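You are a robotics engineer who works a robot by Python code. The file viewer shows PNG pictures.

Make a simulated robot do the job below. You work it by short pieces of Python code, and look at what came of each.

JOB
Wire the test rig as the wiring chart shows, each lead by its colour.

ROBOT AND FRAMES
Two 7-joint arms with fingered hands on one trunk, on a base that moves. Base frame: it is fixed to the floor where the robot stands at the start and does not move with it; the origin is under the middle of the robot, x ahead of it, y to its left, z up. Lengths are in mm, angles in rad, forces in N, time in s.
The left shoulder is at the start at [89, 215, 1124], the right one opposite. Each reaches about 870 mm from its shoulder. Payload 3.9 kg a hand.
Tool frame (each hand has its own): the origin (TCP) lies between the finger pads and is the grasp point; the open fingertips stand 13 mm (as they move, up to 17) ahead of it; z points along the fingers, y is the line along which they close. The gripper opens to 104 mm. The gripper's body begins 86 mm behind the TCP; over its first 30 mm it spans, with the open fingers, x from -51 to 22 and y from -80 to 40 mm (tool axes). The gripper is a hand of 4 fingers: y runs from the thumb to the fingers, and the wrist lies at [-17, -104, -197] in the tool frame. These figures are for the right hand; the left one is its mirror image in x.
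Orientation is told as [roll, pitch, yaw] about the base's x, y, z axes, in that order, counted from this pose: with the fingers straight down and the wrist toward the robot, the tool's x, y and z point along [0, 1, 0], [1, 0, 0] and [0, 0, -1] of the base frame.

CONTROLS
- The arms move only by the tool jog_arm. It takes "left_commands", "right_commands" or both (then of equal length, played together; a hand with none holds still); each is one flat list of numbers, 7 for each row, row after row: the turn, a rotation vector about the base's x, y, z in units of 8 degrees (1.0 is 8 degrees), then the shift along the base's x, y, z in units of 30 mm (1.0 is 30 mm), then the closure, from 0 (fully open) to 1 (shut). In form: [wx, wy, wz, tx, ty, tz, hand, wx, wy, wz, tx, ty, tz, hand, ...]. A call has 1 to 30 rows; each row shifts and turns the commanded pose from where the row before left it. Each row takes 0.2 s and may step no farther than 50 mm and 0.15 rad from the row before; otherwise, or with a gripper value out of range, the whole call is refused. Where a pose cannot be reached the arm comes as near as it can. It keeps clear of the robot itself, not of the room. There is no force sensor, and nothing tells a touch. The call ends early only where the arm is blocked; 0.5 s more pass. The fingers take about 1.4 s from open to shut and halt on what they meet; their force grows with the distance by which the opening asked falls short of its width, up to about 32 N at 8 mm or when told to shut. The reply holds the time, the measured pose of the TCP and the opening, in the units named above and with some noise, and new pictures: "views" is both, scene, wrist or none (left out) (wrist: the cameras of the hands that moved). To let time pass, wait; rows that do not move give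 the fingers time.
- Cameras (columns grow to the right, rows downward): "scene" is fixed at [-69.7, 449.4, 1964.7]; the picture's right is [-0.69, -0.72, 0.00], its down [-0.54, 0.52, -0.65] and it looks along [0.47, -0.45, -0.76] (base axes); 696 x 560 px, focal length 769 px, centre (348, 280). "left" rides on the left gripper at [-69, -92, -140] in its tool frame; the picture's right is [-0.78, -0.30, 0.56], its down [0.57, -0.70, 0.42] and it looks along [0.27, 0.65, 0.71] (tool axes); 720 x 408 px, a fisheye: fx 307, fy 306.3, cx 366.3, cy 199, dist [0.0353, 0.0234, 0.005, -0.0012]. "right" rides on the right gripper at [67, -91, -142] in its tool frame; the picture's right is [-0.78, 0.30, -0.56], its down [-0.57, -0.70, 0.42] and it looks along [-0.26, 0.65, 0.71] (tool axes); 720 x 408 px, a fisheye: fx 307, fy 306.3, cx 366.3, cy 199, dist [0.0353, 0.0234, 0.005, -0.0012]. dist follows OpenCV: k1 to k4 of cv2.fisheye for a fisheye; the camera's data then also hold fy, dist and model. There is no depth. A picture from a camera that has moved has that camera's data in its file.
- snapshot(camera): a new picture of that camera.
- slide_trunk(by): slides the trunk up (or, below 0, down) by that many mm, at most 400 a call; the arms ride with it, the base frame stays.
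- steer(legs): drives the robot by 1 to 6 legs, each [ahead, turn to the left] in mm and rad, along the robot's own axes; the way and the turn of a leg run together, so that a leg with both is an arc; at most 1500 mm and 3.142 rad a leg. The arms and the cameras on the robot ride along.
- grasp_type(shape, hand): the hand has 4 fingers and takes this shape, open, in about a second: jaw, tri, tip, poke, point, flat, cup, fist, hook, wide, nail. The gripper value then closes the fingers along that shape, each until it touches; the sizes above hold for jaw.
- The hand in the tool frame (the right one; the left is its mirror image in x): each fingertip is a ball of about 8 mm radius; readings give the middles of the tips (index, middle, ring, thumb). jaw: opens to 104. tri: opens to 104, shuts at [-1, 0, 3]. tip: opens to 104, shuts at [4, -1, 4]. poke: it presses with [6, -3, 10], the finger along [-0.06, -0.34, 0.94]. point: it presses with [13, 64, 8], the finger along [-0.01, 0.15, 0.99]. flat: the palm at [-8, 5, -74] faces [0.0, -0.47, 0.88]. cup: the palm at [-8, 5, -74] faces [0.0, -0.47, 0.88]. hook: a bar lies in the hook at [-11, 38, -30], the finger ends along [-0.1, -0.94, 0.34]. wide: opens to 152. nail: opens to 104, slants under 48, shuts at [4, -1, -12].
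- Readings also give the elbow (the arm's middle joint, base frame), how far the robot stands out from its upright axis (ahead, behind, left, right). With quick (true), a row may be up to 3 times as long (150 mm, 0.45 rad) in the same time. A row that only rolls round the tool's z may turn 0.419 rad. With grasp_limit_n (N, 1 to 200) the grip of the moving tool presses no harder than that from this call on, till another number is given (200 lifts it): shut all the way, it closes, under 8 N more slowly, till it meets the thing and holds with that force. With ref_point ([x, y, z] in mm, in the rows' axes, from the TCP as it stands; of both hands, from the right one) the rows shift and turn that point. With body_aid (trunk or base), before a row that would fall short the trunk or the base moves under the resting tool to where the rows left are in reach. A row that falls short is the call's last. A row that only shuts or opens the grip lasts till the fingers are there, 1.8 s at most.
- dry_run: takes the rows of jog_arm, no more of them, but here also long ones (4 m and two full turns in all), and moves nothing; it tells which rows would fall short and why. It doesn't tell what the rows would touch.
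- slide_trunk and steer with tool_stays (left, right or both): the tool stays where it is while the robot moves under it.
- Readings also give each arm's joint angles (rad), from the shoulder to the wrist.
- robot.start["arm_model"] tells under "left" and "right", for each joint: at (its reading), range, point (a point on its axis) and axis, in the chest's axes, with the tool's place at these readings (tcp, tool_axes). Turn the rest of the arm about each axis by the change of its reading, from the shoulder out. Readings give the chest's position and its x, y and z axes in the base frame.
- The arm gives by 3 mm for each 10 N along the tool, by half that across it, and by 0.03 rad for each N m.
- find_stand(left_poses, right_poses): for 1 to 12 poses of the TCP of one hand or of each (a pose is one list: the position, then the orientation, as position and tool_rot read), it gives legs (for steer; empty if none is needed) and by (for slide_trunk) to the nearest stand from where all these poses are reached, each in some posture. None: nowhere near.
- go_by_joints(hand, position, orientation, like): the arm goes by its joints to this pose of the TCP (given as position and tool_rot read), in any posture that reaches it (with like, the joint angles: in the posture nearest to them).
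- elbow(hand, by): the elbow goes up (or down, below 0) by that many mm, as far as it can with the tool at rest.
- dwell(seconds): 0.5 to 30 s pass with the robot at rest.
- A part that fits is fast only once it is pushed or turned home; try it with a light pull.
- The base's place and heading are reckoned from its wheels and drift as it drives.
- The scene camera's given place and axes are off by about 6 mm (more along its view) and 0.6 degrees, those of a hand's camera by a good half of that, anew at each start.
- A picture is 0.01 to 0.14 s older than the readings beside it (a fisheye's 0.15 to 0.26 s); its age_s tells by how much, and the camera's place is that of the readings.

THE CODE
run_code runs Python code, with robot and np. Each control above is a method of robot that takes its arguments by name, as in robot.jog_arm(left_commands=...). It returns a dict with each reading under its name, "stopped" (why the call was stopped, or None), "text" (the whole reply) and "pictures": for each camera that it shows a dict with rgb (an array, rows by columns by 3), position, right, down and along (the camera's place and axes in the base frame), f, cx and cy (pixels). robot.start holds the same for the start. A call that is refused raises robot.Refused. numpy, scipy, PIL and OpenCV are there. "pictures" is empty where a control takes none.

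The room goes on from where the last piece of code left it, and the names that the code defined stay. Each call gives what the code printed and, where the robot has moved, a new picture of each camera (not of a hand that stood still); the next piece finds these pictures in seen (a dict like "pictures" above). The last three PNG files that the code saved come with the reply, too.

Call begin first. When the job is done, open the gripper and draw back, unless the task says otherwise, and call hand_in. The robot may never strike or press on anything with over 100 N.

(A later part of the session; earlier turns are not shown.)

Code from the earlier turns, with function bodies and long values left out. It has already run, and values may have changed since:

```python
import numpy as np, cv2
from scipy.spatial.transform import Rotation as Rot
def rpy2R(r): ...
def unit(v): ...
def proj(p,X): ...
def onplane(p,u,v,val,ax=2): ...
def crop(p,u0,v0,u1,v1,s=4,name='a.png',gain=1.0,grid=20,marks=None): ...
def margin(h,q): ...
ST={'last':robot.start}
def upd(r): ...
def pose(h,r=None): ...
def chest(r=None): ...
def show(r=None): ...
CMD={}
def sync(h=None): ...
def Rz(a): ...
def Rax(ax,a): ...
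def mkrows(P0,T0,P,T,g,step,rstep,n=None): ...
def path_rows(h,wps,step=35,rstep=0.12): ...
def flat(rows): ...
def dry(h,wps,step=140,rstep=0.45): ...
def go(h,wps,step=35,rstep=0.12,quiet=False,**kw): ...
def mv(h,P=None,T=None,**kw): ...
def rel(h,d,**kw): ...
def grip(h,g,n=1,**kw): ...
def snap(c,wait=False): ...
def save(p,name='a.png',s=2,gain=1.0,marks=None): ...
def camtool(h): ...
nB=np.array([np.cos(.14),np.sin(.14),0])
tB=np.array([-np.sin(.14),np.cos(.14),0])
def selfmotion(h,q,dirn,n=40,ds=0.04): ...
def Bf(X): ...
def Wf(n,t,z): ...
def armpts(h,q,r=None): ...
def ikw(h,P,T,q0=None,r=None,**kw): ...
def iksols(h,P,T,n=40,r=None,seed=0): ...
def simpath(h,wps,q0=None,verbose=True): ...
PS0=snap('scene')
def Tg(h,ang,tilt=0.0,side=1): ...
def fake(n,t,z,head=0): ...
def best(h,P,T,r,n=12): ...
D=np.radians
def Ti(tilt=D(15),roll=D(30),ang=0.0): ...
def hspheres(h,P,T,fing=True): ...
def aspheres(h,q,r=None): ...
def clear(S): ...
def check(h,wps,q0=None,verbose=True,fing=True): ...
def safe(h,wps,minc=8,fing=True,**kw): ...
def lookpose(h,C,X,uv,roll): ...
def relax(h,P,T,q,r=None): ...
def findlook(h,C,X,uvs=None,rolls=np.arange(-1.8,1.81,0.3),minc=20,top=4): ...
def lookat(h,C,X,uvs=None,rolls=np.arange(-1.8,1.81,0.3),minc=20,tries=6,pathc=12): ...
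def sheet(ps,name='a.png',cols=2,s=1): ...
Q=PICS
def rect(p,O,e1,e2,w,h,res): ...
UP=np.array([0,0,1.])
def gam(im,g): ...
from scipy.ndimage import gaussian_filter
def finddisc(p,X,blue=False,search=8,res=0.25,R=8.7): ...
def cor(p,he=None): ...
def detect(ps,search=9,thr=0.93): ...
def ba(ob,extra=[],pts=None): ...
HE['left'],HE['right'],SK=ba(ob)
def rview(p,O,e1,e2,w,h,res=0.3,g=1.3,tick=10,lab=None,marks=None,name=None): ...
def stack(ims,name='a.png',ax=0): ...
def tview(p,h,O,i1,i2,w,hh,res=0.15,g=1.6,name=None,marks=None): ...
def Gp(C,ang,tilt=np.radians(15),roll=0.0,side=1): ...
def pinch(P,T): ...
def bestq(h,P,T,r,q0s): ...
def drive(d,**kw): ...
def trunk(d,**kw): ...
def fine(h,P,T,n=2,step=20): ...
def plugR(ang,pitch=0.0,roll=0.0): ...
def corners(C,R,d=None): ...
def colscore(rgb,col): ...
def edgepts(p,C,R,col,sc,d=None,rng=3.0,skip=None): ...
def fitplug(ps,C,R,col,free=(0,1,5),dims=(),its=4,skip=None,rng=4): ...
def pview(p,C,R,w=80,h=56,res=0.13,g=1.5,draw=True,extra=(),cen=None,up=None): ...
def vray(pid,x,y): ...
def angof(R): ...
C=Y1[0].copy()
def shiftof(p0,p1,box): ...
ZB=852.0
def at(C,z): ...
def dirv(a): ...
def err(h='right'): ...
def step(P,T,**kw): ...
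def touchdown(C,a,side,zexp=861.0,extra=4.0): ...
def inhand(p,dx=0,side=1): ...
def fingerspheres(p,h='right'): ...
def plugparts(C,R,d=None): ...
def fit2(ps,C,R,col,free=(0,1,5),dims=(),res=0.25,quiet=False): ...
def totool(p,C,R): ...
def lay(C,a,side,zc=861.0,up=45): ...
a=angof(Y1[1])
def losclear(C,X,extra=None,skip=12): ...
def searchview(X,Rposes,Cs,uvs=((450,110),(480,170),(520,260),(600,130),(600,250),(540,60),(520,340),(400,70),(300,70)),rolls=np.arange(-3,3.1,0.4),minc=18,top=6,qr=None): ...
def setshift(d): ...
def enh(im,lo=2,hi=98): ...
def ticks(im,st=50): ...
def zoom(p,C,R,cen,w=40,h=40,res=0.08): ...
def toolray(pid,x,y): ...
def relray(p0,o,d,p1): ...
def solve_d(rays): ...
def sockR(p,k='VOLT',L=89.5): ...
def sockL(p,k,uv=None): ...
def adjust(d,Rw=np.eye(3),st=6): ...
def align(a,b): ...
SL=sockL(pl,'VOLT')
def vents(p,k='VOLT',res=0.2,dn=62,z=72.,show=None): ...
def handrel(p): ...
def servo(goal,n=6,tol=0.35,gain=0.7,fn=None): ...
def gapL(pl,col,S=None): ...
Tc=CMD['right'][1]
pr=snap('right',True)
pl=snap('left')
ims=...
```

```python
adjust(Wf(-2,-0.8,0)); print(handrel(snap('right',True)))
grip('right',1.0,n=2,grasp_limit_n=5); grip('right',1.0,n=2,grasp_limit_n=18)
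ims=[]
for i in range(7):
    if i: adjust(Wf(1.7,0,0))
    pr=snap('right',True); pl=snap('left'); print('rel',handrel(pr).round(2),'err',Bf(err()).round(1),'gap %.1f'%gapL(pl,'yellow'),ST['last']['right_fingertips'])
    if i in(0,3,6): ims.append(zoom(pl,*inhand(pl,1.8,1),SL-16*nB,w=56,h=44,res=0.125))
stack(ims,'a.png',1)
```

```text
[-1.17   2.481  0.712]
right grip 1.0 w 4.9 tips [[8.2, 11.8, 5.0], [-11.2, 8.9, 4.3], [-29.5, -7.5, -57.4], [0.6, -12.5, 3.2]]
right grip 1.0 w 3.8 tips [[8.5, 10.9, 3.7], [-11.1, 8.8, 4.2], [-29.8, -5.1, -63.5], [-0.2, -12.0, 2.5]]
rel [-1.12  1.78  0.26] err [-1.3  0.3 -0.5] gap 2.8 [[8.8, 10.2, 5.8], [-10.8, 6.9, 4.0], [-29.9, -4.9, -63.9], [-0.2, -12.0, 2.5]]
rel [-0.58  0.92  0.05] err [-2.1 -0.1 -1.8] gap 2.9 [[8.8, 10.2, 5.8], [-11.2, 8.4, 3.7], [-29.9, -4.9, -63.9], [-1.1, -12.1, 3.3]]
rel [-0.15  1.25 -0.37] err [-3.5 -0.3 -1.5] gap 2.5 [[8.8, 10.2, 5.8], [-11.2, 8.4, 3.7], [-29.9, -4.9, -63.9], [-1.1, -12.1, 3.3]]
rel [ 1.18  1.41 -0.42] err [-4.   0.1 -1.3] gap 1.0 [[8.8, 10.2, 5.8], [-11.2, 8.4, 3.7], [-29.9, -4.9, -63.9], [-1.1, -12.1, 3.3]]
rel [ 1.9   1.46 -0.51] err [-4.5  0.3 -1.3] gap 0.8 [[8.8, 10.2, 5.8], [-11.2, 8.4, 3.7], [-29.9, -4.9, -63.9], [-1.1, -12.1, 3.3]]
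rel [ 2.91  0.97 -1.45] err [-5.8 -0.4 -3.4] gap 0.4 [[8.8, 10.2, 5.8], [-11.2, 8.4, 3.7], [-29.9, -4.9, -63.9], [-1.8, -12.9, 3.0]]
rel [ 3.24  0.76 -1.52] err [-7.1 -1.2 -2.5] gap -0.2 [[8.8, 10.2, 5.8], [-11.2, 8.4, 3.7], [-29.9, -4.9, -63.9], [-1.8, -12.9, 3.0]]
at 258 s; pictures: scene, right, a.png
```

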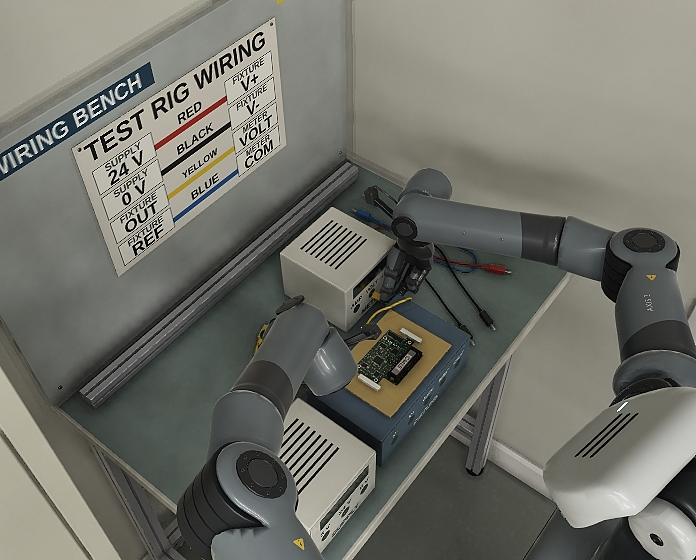

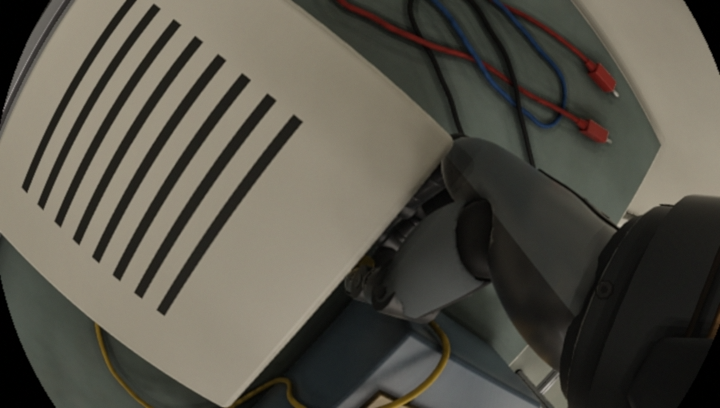

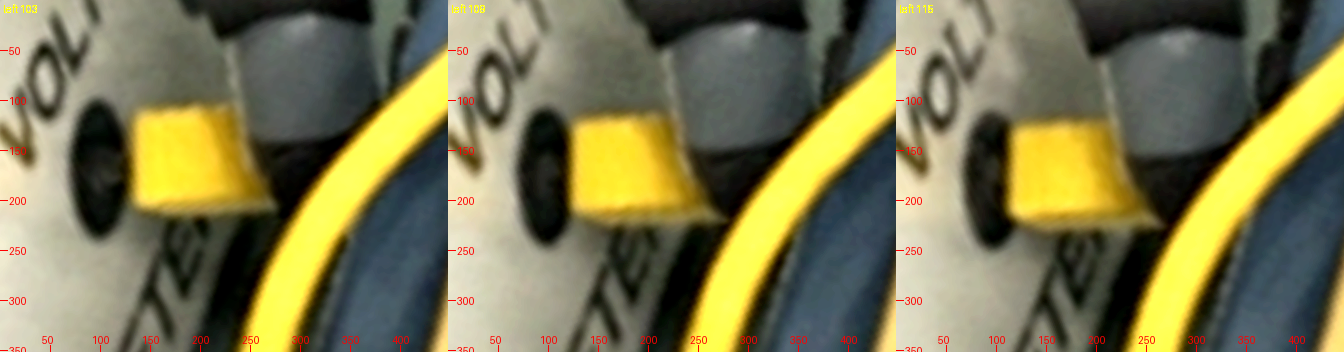

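```python
Pm,Tm=pose('right'); print('err',Bf(err()),'rot',Bf(Rot.from_matrix(Tm@CMD['right'][1].T).as_rotvec()),'chest',Bf(chest()[0]))
for i in (67,69,76,96,101,102,108,114):
    p=Q[i]
    if p['cam']=='right': print(i,Bf(p['right_pose'][0]),Bf(Rot.from_matrix(p['right_pose'][1]@CMD['right'][1].T).as_rotvec()),Bf(sockR(p)))
ps=snap('scene'); print('meter shift in scene px',shiftof(PS0,ps,(300,222,360,270)),'supply',shiftof(PS0,ps,(330,470,372,520)))
def remain(pl,col,S=None):
    """pin length still out, from the distance between the socket disc's far edge and the body's front edge"""
    S=SL if S is None else S; p=cor(pl); d=unit(S-p['position']); e1=unit(-nB+d*(d@nB)); e2=np.cross(d,e1); k=-nB@e1; s=abs(d@nB)
    im=rect(p,S+e1*10,e1,e2,50,5,0.1); sc=colscore(im,col).mean(0); i=np.nonzero(sc>0.5*(np.percentile(sc,97)+sc[:30].mean()))[0][0]
    g=im.astype(float).mean((0,2)); j0=int(150-8.7*s*10); gr=np.abs(np.gradient(gaussian_filter(g,3))); j=j0-25+gr[j0-25:j0+25].argmax()
    return ((i-j)*0.1-(8.7-6.2)*s)/k
print([round(remain(Q[i],'yellow'),1) for i in(75,77,82,85,87,97,98,100,103,109,115)])
```

```text
err [-7.15  -1.186 -2.546] rot [ 0.     0.008 -0.004] chest [-101.719  161.07  1216.7  ]
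67 [ 469.356 -256.808  895.1  ] [-0.001  0.002 -0.002] [ 506.317 -249.939  893.96 ]
69 [ 469.455 -256.822  895.1  ] [-0.001  0.002 -0.   ] [ 506.346 -249.929  893.831]
76 [ 476.481 -254.984  896.2  ] [-0.     0.004 -0.001] [ 505.863 -249.266  892.652]
96 [ 483.273 -256.951  896.1  ] [-0.     0.004 -0.002] [ 505.525 -249.347  894.158]
101 [ 474.852 -253.644  897.5  ] [-0.     0.002 -0.001] [ 504.855 -248.728  893.168]
102 [ 474.245 -254.366  897.2  ] [-0.     0.002 -0.003] [ 504.961 -248.543  893.135]
108 [ 476.635 -254.602  896.4  ] [ 0.001  0.006 -0.004] [ 506.143 -249.014  893.555]
114 [ 478.575 -255.885  895.2  ] [ 0.     0.008 -0.004] [ 505.115 -247.855  894.279]
meter shift in scene px [-0.007 -0.007] supply [-0.    -0.002]
[np.float64(14.2), np.float64(14.3), np.float64(15.8), np.float64(13.2), np.float64(12.1), np.float64(7.2), np.float64(7.9), np.float64(7.4), np.float64(6.8), np.float64(5.3), np.float64(4.4)]
at 258 s; pictures: none, as the robot has not moved
```

```python
def status(col='yellow',tag=''):
    pr=snap('right',True); pl=snap('left'); tp=ST['last']['right_fingertips']
    print(tag,'rel',handrel(pr).round(1),'err',Bf(err()).round(1),'remain %.1f'%remain(pl,col),tp[0],tp[1],tp[3]); return pr,pl
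for d in [(0,0,1.5),(0,1.2,0),(0,-2.4,0),(0,1.2,0),(1.5,0,0),(1.5,0,0)]:
    adjust(Wf(*d)); pr,pl=status(tag=str(d))
zoom(pl,*inhand(pl,1.8,1),SL-16*nB,w=56,h=44,res=0.1).save('a.png')
```

```text
(0, 0, 1.5) rel [ 3.5  0.6 -0.7] err [-7.2 -2.  -2.7] remain 4.0 [8.8, 10.2, 5.8] [-11.2, 8.4, 3.7] [-1.8, -12.9, 3.0]
(0, 1.2, 0) rel [ 4.6  1.1 -0.3] err [-5.7 -0.9 -3.5] remain 2.6 [8.8, 10.2, 5.8] [-11.2, 8.4, 3.7] [-1.8, -12.9, 3.0]
(0, -2.4, 0) rel [ 4.7  0.7 -0.3] err [-6.   0.8 -2.8] remain 2.5 [8.8, 10.2, 5.8] [-11.2, 8.4, 3.7] [-1.8, -12.9, 3.0]
(0, 1.2, 0) rel [ 4.8  0.8 -0.3] err [-5.9 -0.3 -2.8] remain 2.3 [8.8, 10.2, 5.8] [-11.2, 8.4, 3.7] [-1.8, -12.9, 3.0]
(1.5, 0, 0) rel [ 5.   0.8 -0.4] err [-7.1 -0.4 -2.8] remain 2.1 [8.8, 10.2, 5.8] [-11.2, 8.4, 3.7] [-1.8, -12.9, 3.0]
(1.5, 0, 0) rel [ 7.2  1.1 -0.7] err [-6.5 -0.7 -2.1] remain -0.3 [8.8, 10.2, 5.8] [-11.2, 8.4, 3.7] [-1.8, -12.9, 3.0]
at 263 s; pictures: scene, right, a.png
```

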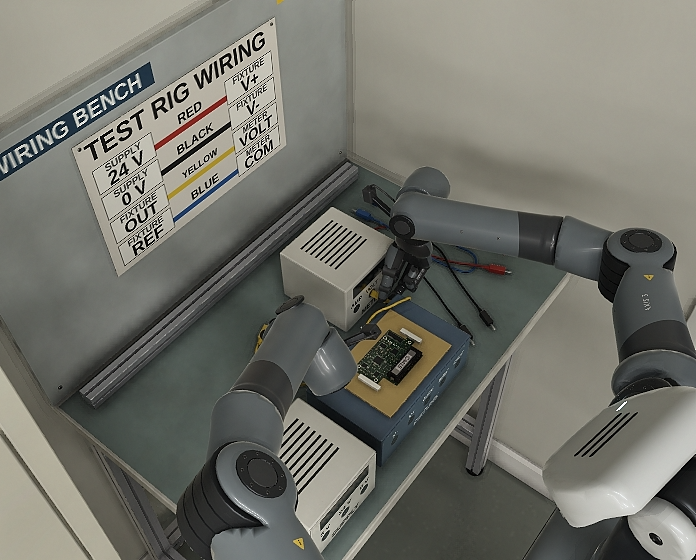

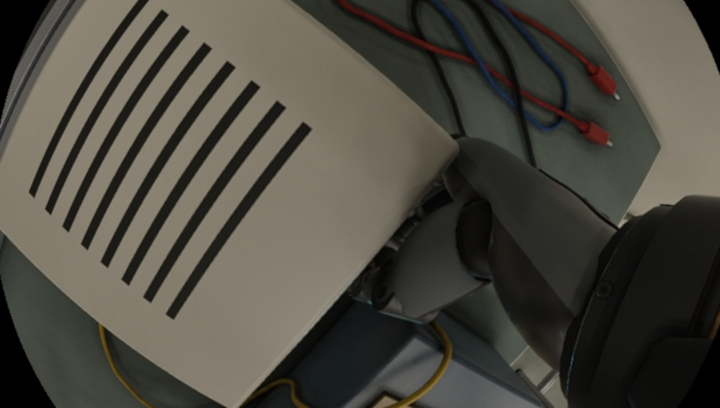

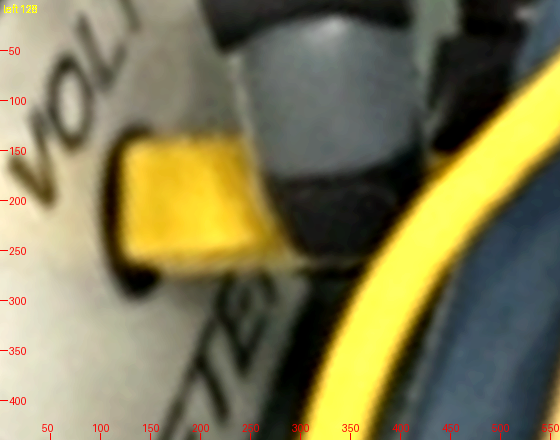

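```python
ims=[]
for d in [(1.3,0,0),(1.3,0,0)]:
    adjust(Wf(*d)); pr,pl=status(tag=str(d)); ims.append(zoom(pl,*inhand(pl,1.8,1),SL-8*nB,w=36,h=32))
stack(ims,'a.png',1)
```

```text
(1.3, 0, 0) rel [ 7.3  1.2 -0.8] err [-7.7 -0.6 -2.2] remain -0.4 [8.8, 10.2, 5.8] [-11.2, 8.4, 3.7] [-1.8, -12.9, 3.0]
(1.3, 0, 0) rel [ 7.4  1.2 -0.9] err [-8.7 -0.6 -2.3] remain -0.4 [8.8, 10.2, 5.8] [-11.2, 8.4, 3.7] [-1.8, -12.9, 3.0]
at 265 s; pictures: scene, a.png
```

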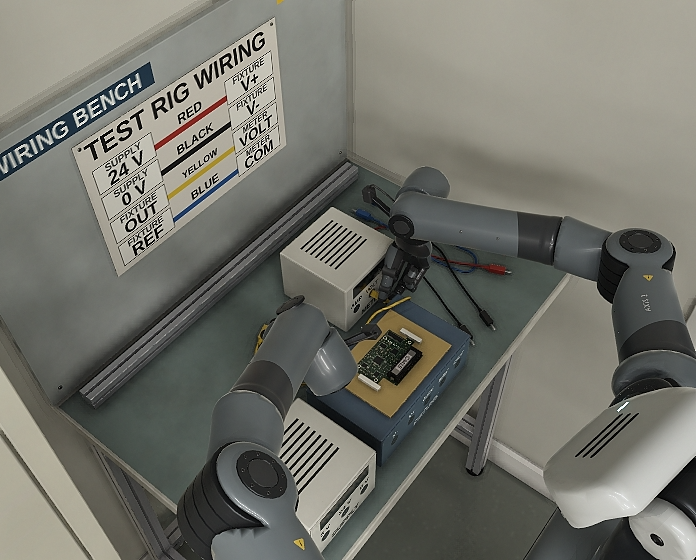

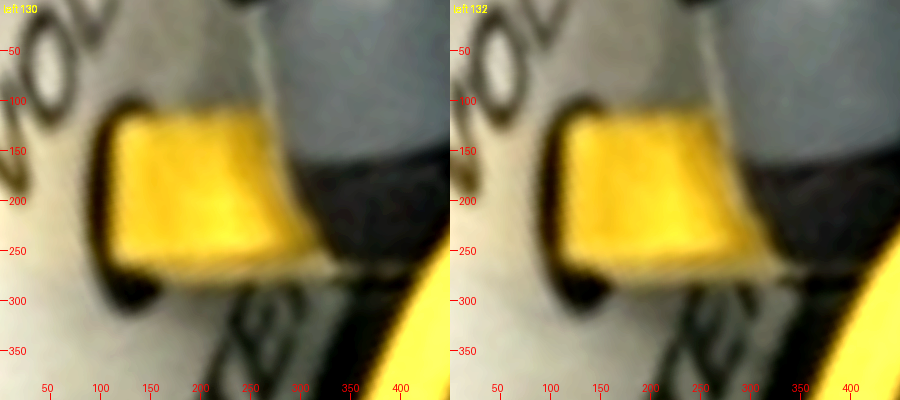

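```python
adjust(Wf(-7,0,-0.7),st=3); pr,pl=status(tag='relaxed')
adjust(Wf(-1.5,0,0)); pr,pl=status(tag='pull')
adjust(Wf(1.5,0,0))
grip('right',1.0,grasp_limit_n=3); grip('right',0.78,grasp_limit_n=200)
Pc,Tc=CMD['right']; step(Pc-3*nB,Tc); step(Pc-5*nB-Tc[:,2]*30,Tc,st=10); step(Pc-10*nB-Tc[:,2]*60+90*UP,Tc)
pl=snap('left',True); print(remain(pl,'yellow'))
u,v=proj(cor(pl),SK['VOLT']); crop(pl,int(u)-90,max(0,int(v)-70),int(u)+110,int(v)+80,4,'a.png',1.3)
```

```text
relaxed rel [ 6.7  1.8 -0.7] err [-3.1  0.6 -2. ] remain -0.4 [8.8, 10.2, 5.8] [-11.2, 8.4, 3.7] [-1.4, -12.1, 3.2]
pull rel [ 6.3  1.5 -0.4] err [-1.9  0.3 -1.8] remain -0.5 [8.8, 10.2, 5.8] [-11.2, 8.4, 3.7] [-1.4, -12.1, 3.2]
right grip 1.0 w 3.1 tips [[8.5, 11.7, 5.2], [-10.6, 7.8, 3.5], [-29.9, -4.9, -63.9], [-0.3, -12.9, 3.0]]
right grip 0.78 w 22.7 tips [[8.8, 19.9, 4.3], [-11.1, 21.0, 3.2], [-30.2, -7.3, -53.7], [0.5, -21.8, 3.5]]
-0.37711472466695234
at 273 s; pictures: scene, right, a.png
```

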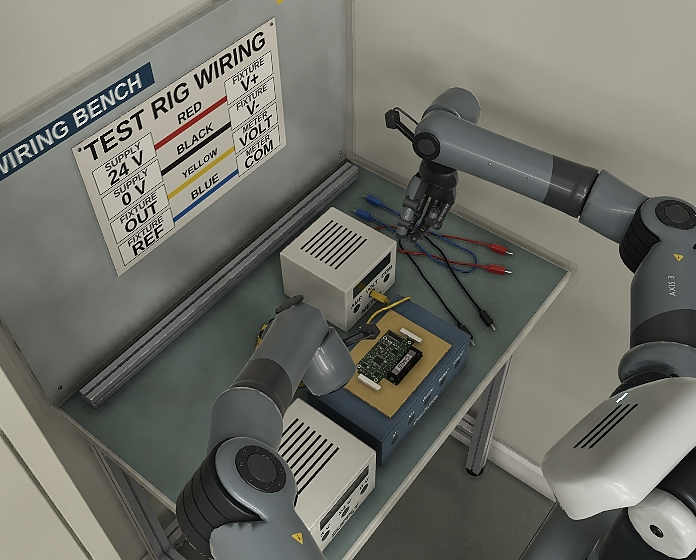

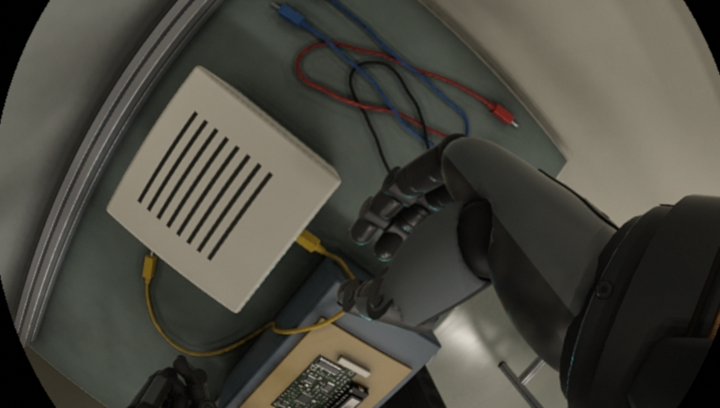

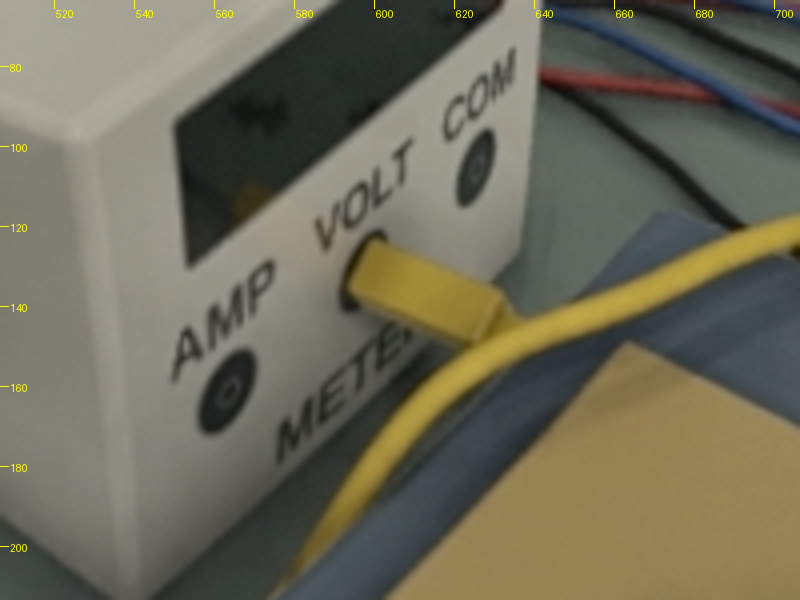

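```python
print('leg',[Bf(onplane(cor(Q[18]),208,353,0)).round(),Bf(onplane(cor(Q[21]),190,388,0)).round(),Bf(onplane(cor(Q[13]),258,397,0)).round(),Bf(onplane(cor(Q[11]),70,165,0)).round()])
r0=robot.start['pictures']['right']
for z in (200,250,300):
    print(z,[onplane(r0,*uv,z).round() for uv in [(20,259),(60,272),(90,300),(99,335),(85,372),(62,405)]])
crop(Q[19],0,0,720,408,1.5,'a.png',1.3); crop(Q[12],0,0,720,408,1.5,'b.png',1.3)
rview(cor(snap('right')),Wf(560,-430,ZB+11),-tB,-nB,240,320,0.4,lab=(-1,-1),name='c.png',tick=10)
```

```text
leg [array([325., 197.,   0.]), array([318., 207.,   0.]), array([318., 195.,   0.]), array([321., 188.,   0.])]
200 [array([226., 153., 200.]), array([276.,  20., 200.]), array([ 265., -114.,  200.]), array([ 193., -200.,  200.]), array([  76., -223.,  200.]), array([ -43., -215.,  200.])]
250 [array([229., 128., 250.]), array([276.,   0., 250.]), array([ 266., -128.,  250.]), array([ 197., -209.,  250.]), array([  86., -232.,  250.]), array([ -29., -224.,  250.])]
300 [array([231., 102., 300.]), array([277., -19., 300.]), array([ 266., -141.,  300.]), array([ 201., -219.,  300.]), array([  95., -240.,  300.]), array([ -14., -233.,  300.])]
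at 273 s; pictures: a.png, b.png, c.png
```

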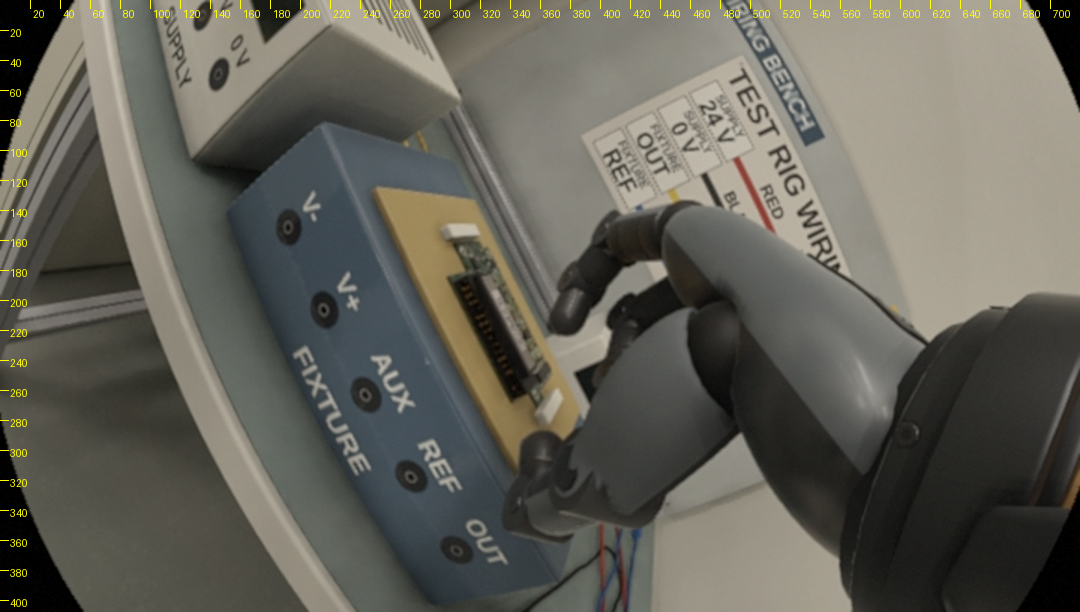

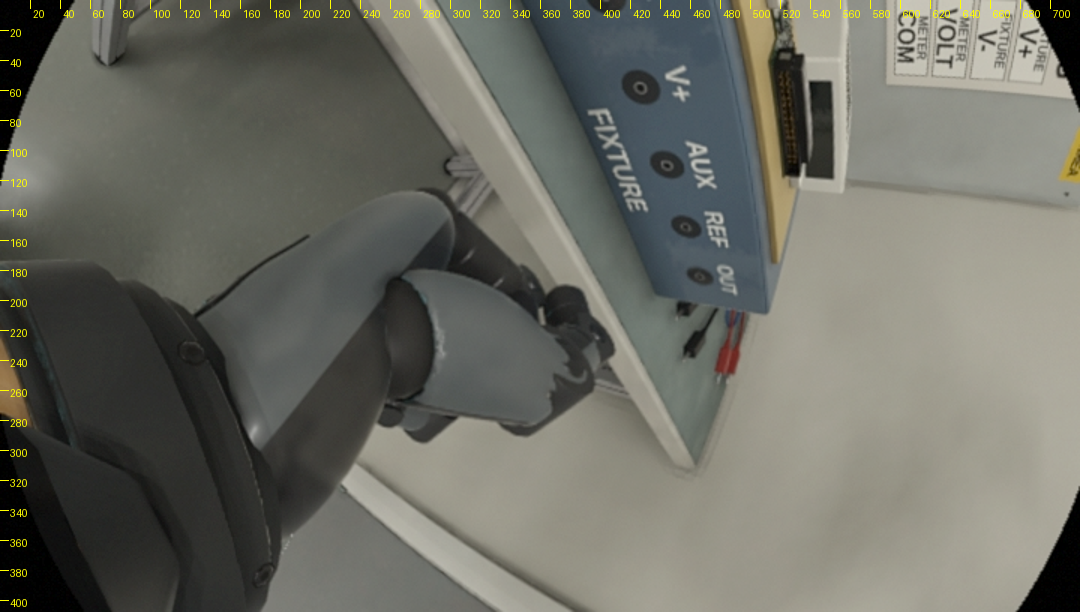

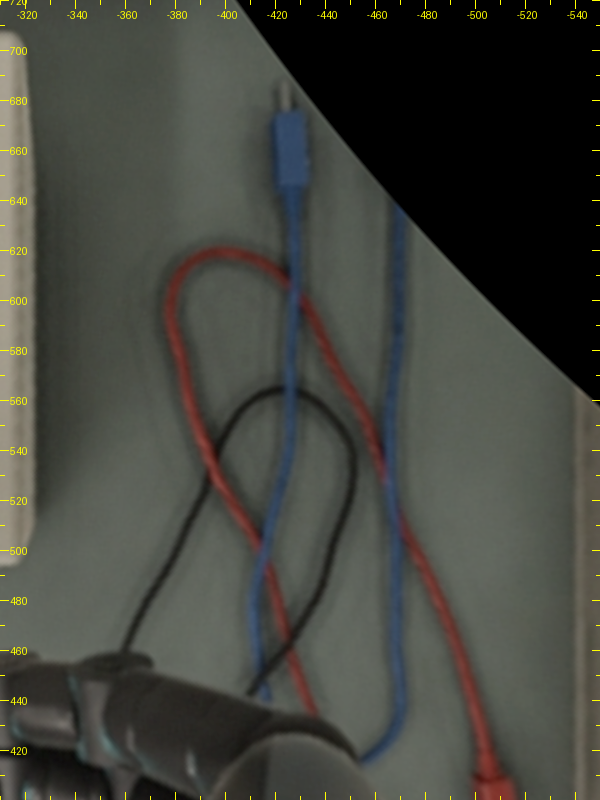

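```python
PLV=CMD['left']; 
assert safe('left',[(Wf(490,-40,1040),None),(Wf(380,80,1090),rpy2R([0,-0.3,-0.6])),(Wf(250,230,1100),rpy2R([0,-0.3,-0.5]))],minc=18)
a=D(152); C=Wf(324,-349,ZB+5.6)
assert safe('right',[Gp(Wf(400,-340,1020),D(70),0,0),Gp(at(C,960),a,0,0),Gp(at(C,920),a,0,0)])
p=snap('right',True); K2=fit2([p],C,plugR(a),'black')
stack([pview(p,*K2,w=70,h=56,res=0.13,g=2),rview(cor(p),Wf(330,-330,ZB+11),-tB,-nB,130,110,0.25,g=2,lab=(-1,-1),tick=5)],'a.png',1)
```

```text
chk [ 490.  -40. 1040.] hand (32.1, 'fix', 16) arm (41.5, 'cab', 6) other 200 e 0.000 q [ 1.98  0.35 -1.8   1.31 -1.88  0.76 -1.57]
chk [ 380.   80. 1090.] hand (94.2, 'sup', 16) arm (32.4, 'cab', 7) other 219 e 0.000 q [ 2.2   0.94 -1.92  2.07 -2.13  0.49 -1.74]
chk [ 250.  230. 1100.] hand (111.6, 'cab', 0) arm (69.1, 'cab', 11) other 262 e 0.164 q [ 2.71  1.54 -2.54  2.48 -1.75  0.4  -2.29]
NOT MOVED: left hand would fall short: row 7, 8 (row 7: joint 4 at its end (1 is at the shoulder); short by 6.0 mm and 0.0 rad; the last pose is in reach with the trunk moved by -100.0 mm; with body_aid the robot looks for a place from which the rows are in reach)
left fingertips at the last pose, as now bent (base frame): [[193.0, 266.0, 1151.0], [200.0, 283.0, 1152.0], [205.0, 302.0, 1157.0], [213.0, 239.0
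Traceback (most recent call last):
  File "code80", line 3, in <module>
    assert safe('left',[(Wf(490,-40,1040),None),(Wf(380,80,1090),rpy2R([0,-0.3,-0.6])),(Wf(250,230,1100),rpy2R([0,-0.3,-0.5]))],minc=18)
           ~~~~^^^^^^^^^^^^^^^^^^^^^^^^^^^^^^^^^^^^^^^^^^^^^^^^^^^^^^^^^^^^^^^^^^^^^^^^^^^^^^^^^^^^^^^^^^^^^^^^^^^^^^^^^^^^^^^^^^^^^^^^^
AssertionError
at 273 s; pictures: scene
```

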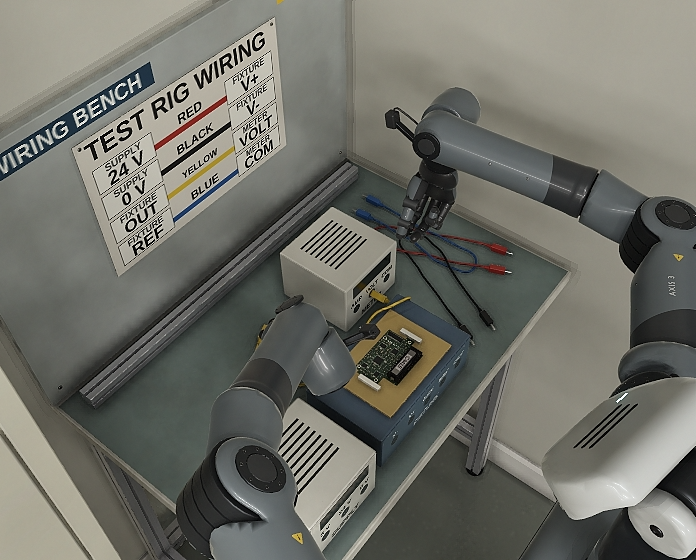

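```python
assert safe('left',[(Wf(490,-40,1040),None),(Wf(380,80,1080),rpy2R([0,-0.3,-0.6])),(Wf(355,200,1070),rpy2R([0,-0.3,-0.5]))],minc=18)
a=D(152); C=Wf(324,-349,ZB+5.6)
assert safe('right',[Gp(Wf(400,-340,1020),D(70),0,0),Gp(at(C,960),a,0,0),Gp(at(C,920),a,0,0)])
p=snap('right',True); K2=fit2([p],C,plugR(a),'black')
stack([pview(p,*K2,w=70,h=56,res=0.13,g=2),rview(cor(p),Wf(330,-330,ZB+11),-tB,-nB,130,110,0.25,g=2,lab=(-1,-1),tick=5)],'a.png',1)
```

```text
chk [ 490.  -40. 1040.] hand (32.1, 'fix', 16) arm (41.5, 'cab', 6) other 200 e 0.000 q [ 1.98  0.35 -1.8   1.31 -1.88  0.76 -1.57]
chk [ 380.   80. 1080.] hand (91.9, 'sup', 16) arm (32.2, 'cab', 7) other 219 e 0.000 q [ 2.19  0.92 -1.92  2.08 -2.18  0.5  -1.69]
chk [ 355.  200. 1070.] hand (67.7, 'cab', 0) arm (61.1, 'cab', 11) other 271 e 0.000 q [ 2.24  1.35 -2.11  2.37 -2.28  0.49 -1.76]
left at [ 321.2  249.1 1070.1] err [-2.418  1.519  0.1  ] rerr [ 0.002 -0.001  0.002] w 0.0 q [2.234, 1.386, -2.086, 2.372, -2.21, 0.492, -1.845]
chk [ 400. -339. 1023.] hand (47.2, 'met', 19) arm (157.0, 'wall', 4) other 331 e 0.000 q [ 0.34  2.15 -0.77  2.12  1.22 -0.53  1.09]
chk [ 323. -349.  963.] hand (52.1, 'wall', 0) arm (71.9, 'wall', 14) other 348 e 0.001 q [ 0.74  1.94 -1.14  1.64  2.62 -1.05 -1.52]
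chk [ 323. -349.  923.] hand (52.1, 'wall', 0) arm (71.9, 'wall', 14) other 347 e 0.000 q [ 0.71  1.87 -1.17  1.61  2.62 -0.99 -1.58]
right at [ 367.2 -300.5  921.2] err [-1.485 -0.434 -2.1  ] rerr [ 0.002  0.002 -0.007] w 22.7 q [0.7, 1.874, -1.168, 1.613, 2.625, -0.986, -1.571]
fit2 [ 322.1 -353.7  857.6] ang 146.4 pitch 0.0 rms 0.217 {}
at 283 s; pictures: scene, right, left, a.png
```

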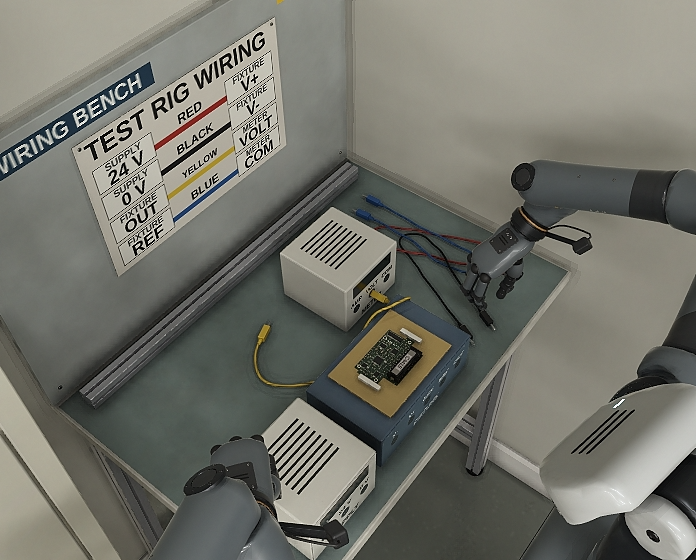

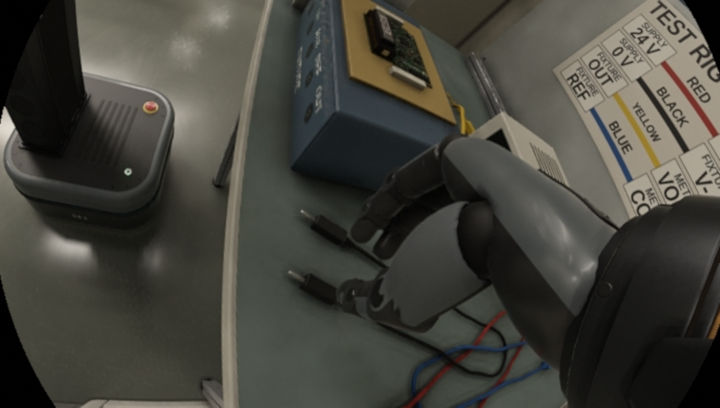

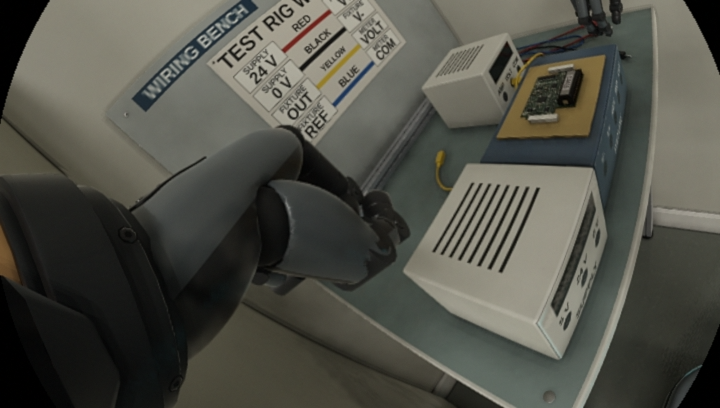

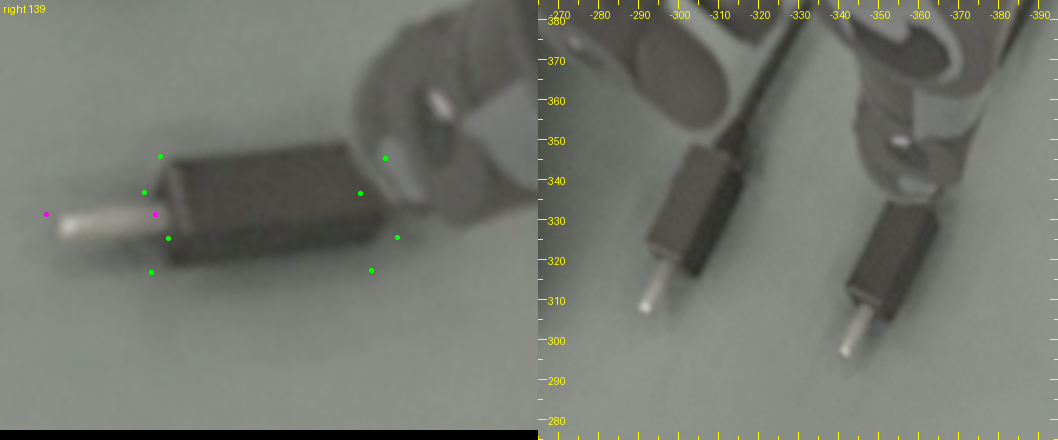

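```python
def frompin(pid,tip,other,z=None):
    z=ZB+5.6 if z is None else z
    A=onplane(*vray(pid,*tip),z); B=onplane(*vray(pid,*other),z); d=unit(A-B); a=np.arctan2(d@tB,d@nB)
    C=A-d*28.5; print('pin fit',Bf(C).round(1),np.degrees(a).round(1)); return C,plugR(a)
K2=frompin(139,(57,226),(168,217)); a=D(151.5); K2=(K2[0],plugR(a))
im0=pview(p,*K2,w=70,h=56,res=0.13,g=2)
step(*Gp(at(K2[0]-1.9*dirv(a),890),a,0,0))
zc,off=touchdown(K2[0]-1.9*dirv(a),a,1,860)
p=snap('right',True)
stack([im0,pview(p,*inhand(p,1.8,1),w=70,h=56,res=0.13,g=2.2)],'a.png',1)
```

```text
pin fit [ 323.1 -353.3  857.6] 151.3
off [-1.4  1.  -0.8] log [(3.0, -0.2), (1.5, -1.3), (0.0, -0.1), (-1.5, 1.2), (-3.0, 3.3)] contact z 860.3
at 291 s; pictures: scene, right, a.png
```

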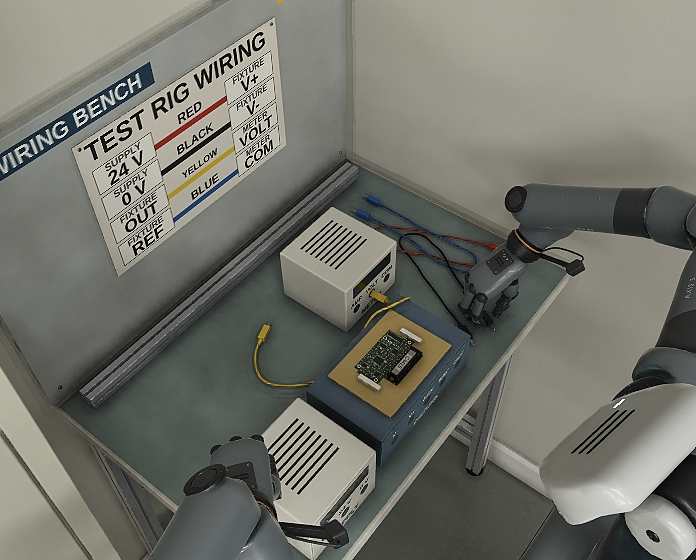

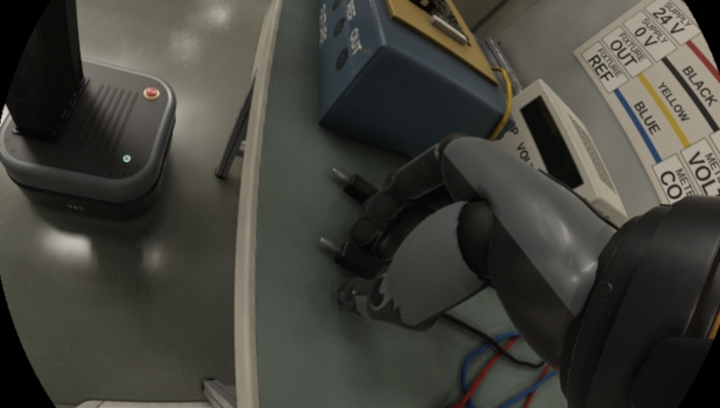

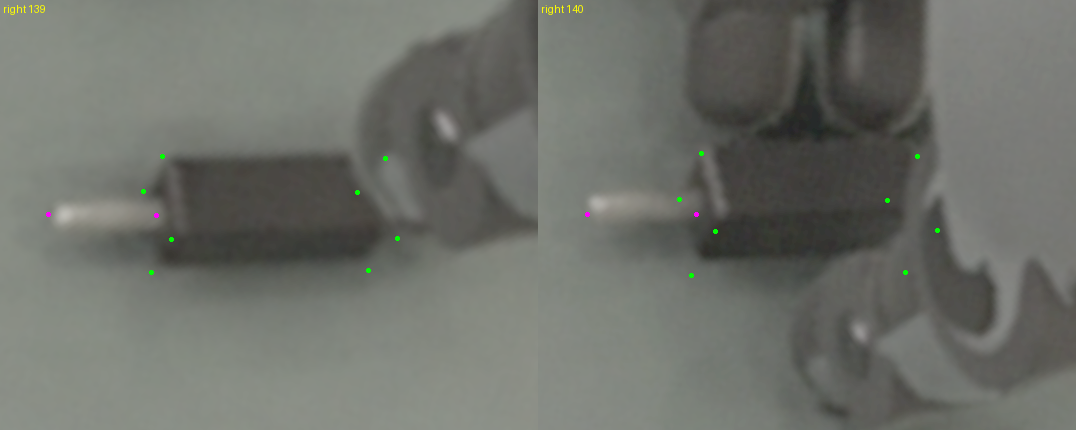

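```python
def closeon(F=18):
    grip('right',1.0,n=2,grasp_limit_n=5); grip('right',1.0,n=2,grasp_limit_n=F)
    Pc,Tc=CMD['right']; step(Pc+6*UP,Tc,st=3); step(Pc+30*UP,Tc,st=10)
closeon(); p=snap('right',True); im0=pview(p,*inhand(p,1.8,1),w=70,h=56,res=0.13,g=2.2)
assert safe('right',[Gp(Wf(380,-380,980),D(120),0,0),Gp(Wf(480,-420,1080),D(60),0,0)],step=20,rstep=0.1)
p=snap('right',True); ps=snap('scene')
stack([im0,crop(ps,340,130,580,350,3,None,1.3,grid=0)],'a.png',1)
```

```text
right grip 1.0 w 7.0 tips [[8.6, 12.1, 4.7], [-10.5, 11.9, 3.4], [-30.0, -7.3, -58.6], [-0.2, -12.2, 2.6]]
right grip 1.0 w 5.7 tips [[8.6, 12.1, 4.7], [-10.4, 11.2, 4.2], [-30.2, -5.5, -64.3], [-0.1, -11.3, 2.6]]
chk [ 380. -379.  983.] hand (43.7, 'bench', 19) arm (65.5, 'wall', 14) other 347 e 0.000 q [ 0.74  1.95 -1.1   1.66  2.46 -0.75 -0.93]
chk [ 480. -419. 1083.] hand (58.3, 'wall', 0) arm (78.2, 'wall', 14) other 344 e 0.000 q [ 0.84  1.78 -0.94  1.66  1.34 -0.95  0.82]
right at [ 532.1 -348.5 1083.1] err [-2.149 -0.425 -0.2  ] rerr [ 0.006 -0.002 -0.003] w 5.1 q [0.857, 1.796, -0.965, 1.674, 1.349, -0.935, 0.833]
at 300 s; pictures: scene, right, a.png
```

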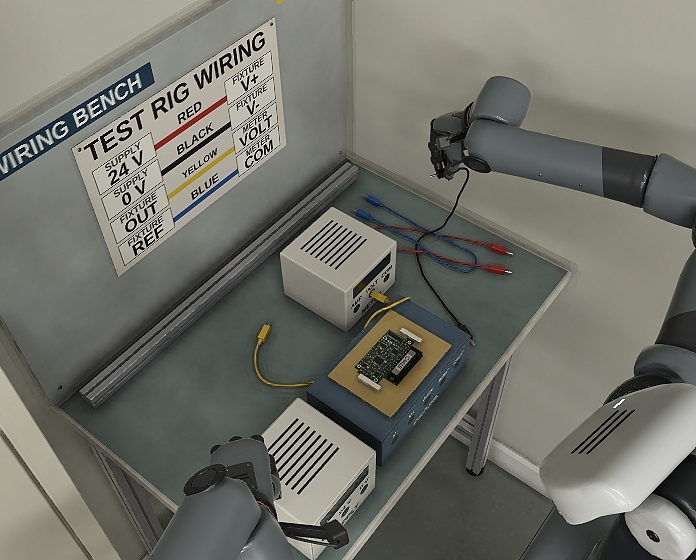

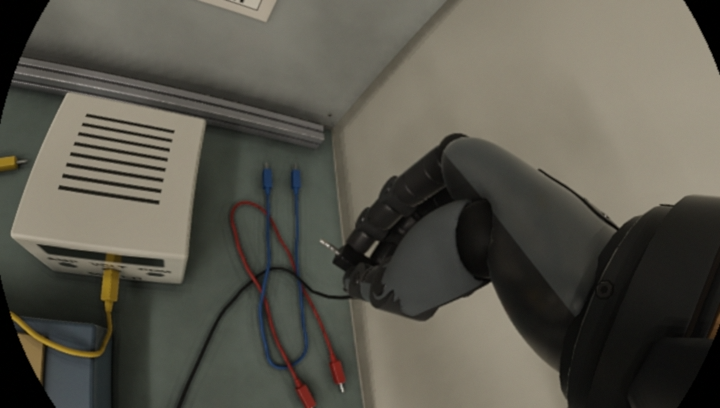

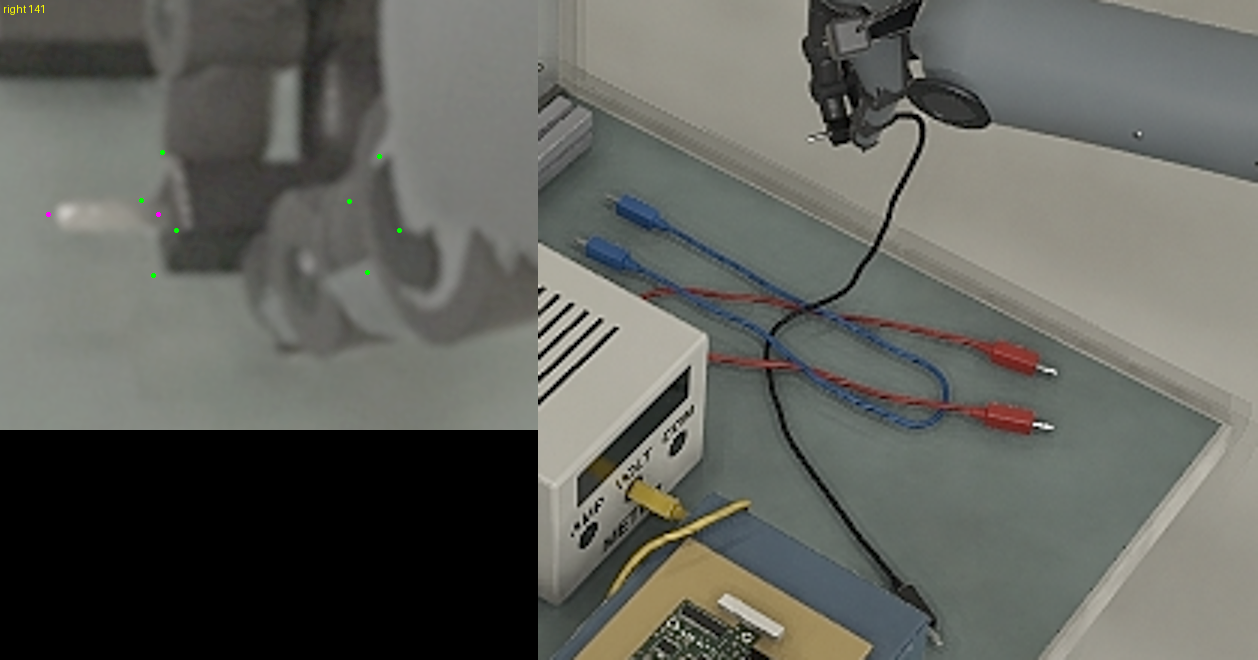

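```python
RO=D(33)
assert safe('right',[Gp(Wf(440,-330,1100),D(30),0,D(15)),Gp(Wf(400,-200,1060),D(10),0,D(30))],step=25,rstep=0.1)
drive(-140); trunk(130,tool_stays='right'); show()
```

```text
chk [ 441. -330. 1103.] hand (106.2, 'wall', 5) arm (153.3, 'wall', 14) other 339 e 0.000 q [ 0.99  1.71 -0.91  1.8   1.41 -1.51  1.42]
chk [ 401. -201. 1063.] hand (87.6, 'pcb2', 19) arm (164.6, 'wall', 4) other 337 e 0.000 q [ 0.97  1.7  -0.88  2.05  1.66 -1.58  2.02]
right at [ 423.3 -143.6 1061.9] err [-2.061 -0.083 -0.958] rerr [ 0.001  0.    -0.003] w 5.1 q [0.937, 1.7, -0.845, 2.058, 1.663, -1.581, 2.025]
base [-240.358  162.631 1219.5  ] [-262.2, 128.0, 0.133] R [ 255.562 -200.928 1060.5  ] L [ 212.696  202.198 1071.4  ]
base [-240.837  162.093 1347.1  ] R [ 258.064 -200.372 1061.6  ] L [ 212.302  201.547 1199.4  ]
left [182.1, 229.2, 1199.4] [-0.001, -0.3, -0.5] w 0.0 fist q [2.241, 1.386, -2.089, 2.368, -2.197, 0.49, -1.854] elb [-96.5, 573.4, 1536.7]
right [283.5, -162.4, 1061.6] [0.0, 0.527, -1.26] w 5.1 tri q [0.77, 1.587, -0.995, 2.039, 1.424, -1.349, 2.077] elb [-30.9, -349.6, 1371.2]
t 308.2 base [-262.2, 128.0, 0.133] chest [-261.1, 126.9, 1347.1]
at 308 s; pictures: scene, right, left
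```

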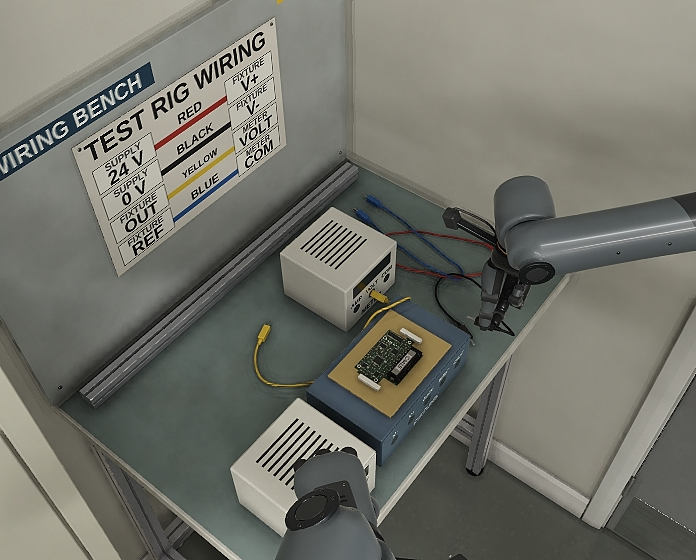

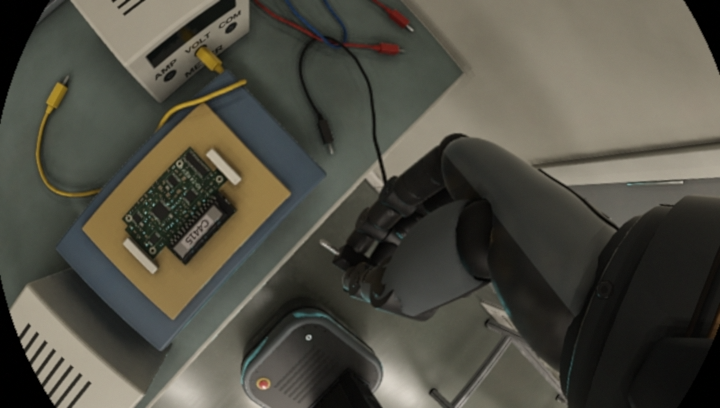

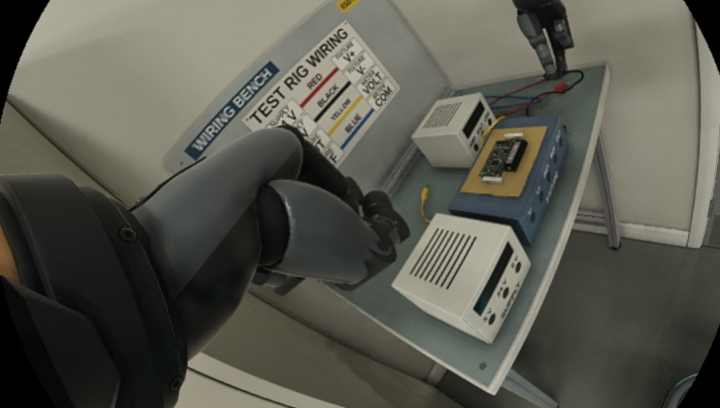

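```python
setshift([0,0,0]); TIP=np.array([29.5,-1.5,6.5])
def Gt(tip,roll,ang=0.0):
    T=Gp(np.zeros(3),ang,0,roll)[1]; return np.array(tip)-T@TIP,T
S=SK['V-']
assert safe('right',[Gt(S-60*nB-60*tB+90*UP,RO),Gt(S-75*nB,RO)],step=25)
pA=snap('right',True)
Cs=[Wf(n,t,z) for n,t,z in[(190,70,900),(180,80,930),(200,90,910),(170,110,920),(190,130,940),(160,60,880),(200,100,960),(150,120,900)]]
LV=searchview(S,[Gt(S-75*nB,RO),Gt(S,RO)],Cs,minc=20)
```

```text
chk [ 207. -100.  987.] hand (83.6, 'fix', 19) arm (165.2, 'wall', 4) other 219 e 0.000 q [ 0.67  1.45 -1.09  2.23  1.2  -1.3   2.56]
chk [192. -40. 897.] hand (47.1, 'bench', 19) arm (157.2, 'sup', 14) other 182 e 0.000 q [ 0.6   1.17 -1.24  2.1   0.93 -1.27  2.7 ]
right at [194.  -13.9 897. ] err [-1.916 -1.392 -0.025] rerr [ 0.001 -0.004  0.   ] w 5.2 q [0.59, 1.173, -1.237, 2.107, 0.918, -1.271, 2.705]
[180.  80. 930.] 168 0.69 0.11 (600, 130) -1.8 [178. -57. 812.] [ 0.58  0.18 -1.35  1.01 -2.62  0.1  -0.35]
[200.  90. 910.] 159 0.61 0.06 (600, 130) -1.8 [188. -56. 803.] [ 0.75  0.1  -1.6   0.79 -2.66 -0.21 -0.11]
[170. 110. 920.] 195 0.65 0.26 (600, 130) -2.2 [147. -58. 856.] [ 0.72  0.25 -1.62  1.08 -2.35 -0.25 -0.07]
[200. 100. 960.] 179 0.54 0.28 (540, 60) -1.8 [161. -24. 834.] [ 1.11  0.22 -2.05  1.06 -2.14 -0.26 -0.34]
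[150. 120. 900.] 214 0.69 0.25 (600, 130) -2.6 [133. -60. 901.] [ 0.87  0.17 -1.97  1.04 -1.84 -0.73  0.03]
[190. 130. 940.] 202 0.53 0.28 (540, 60) -1.8 [154.  -7. 827.] [ 0.97  0.25 -1.95  0.98 -2.34 -0.41 -0.37]
at 311 s; pictures: scene, right
```

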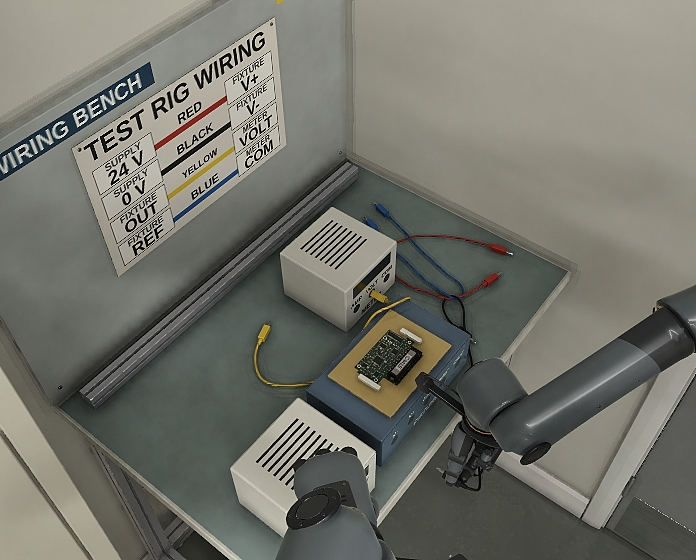

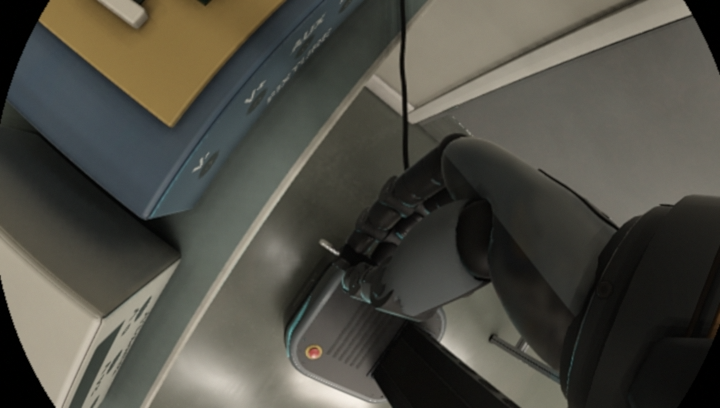

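```python
ps=snap('scene'); crop(ps,350,185,530,375,6,'a.png',1.3,grid=20)
```

```text
at 311 s; pictures: a.png
```

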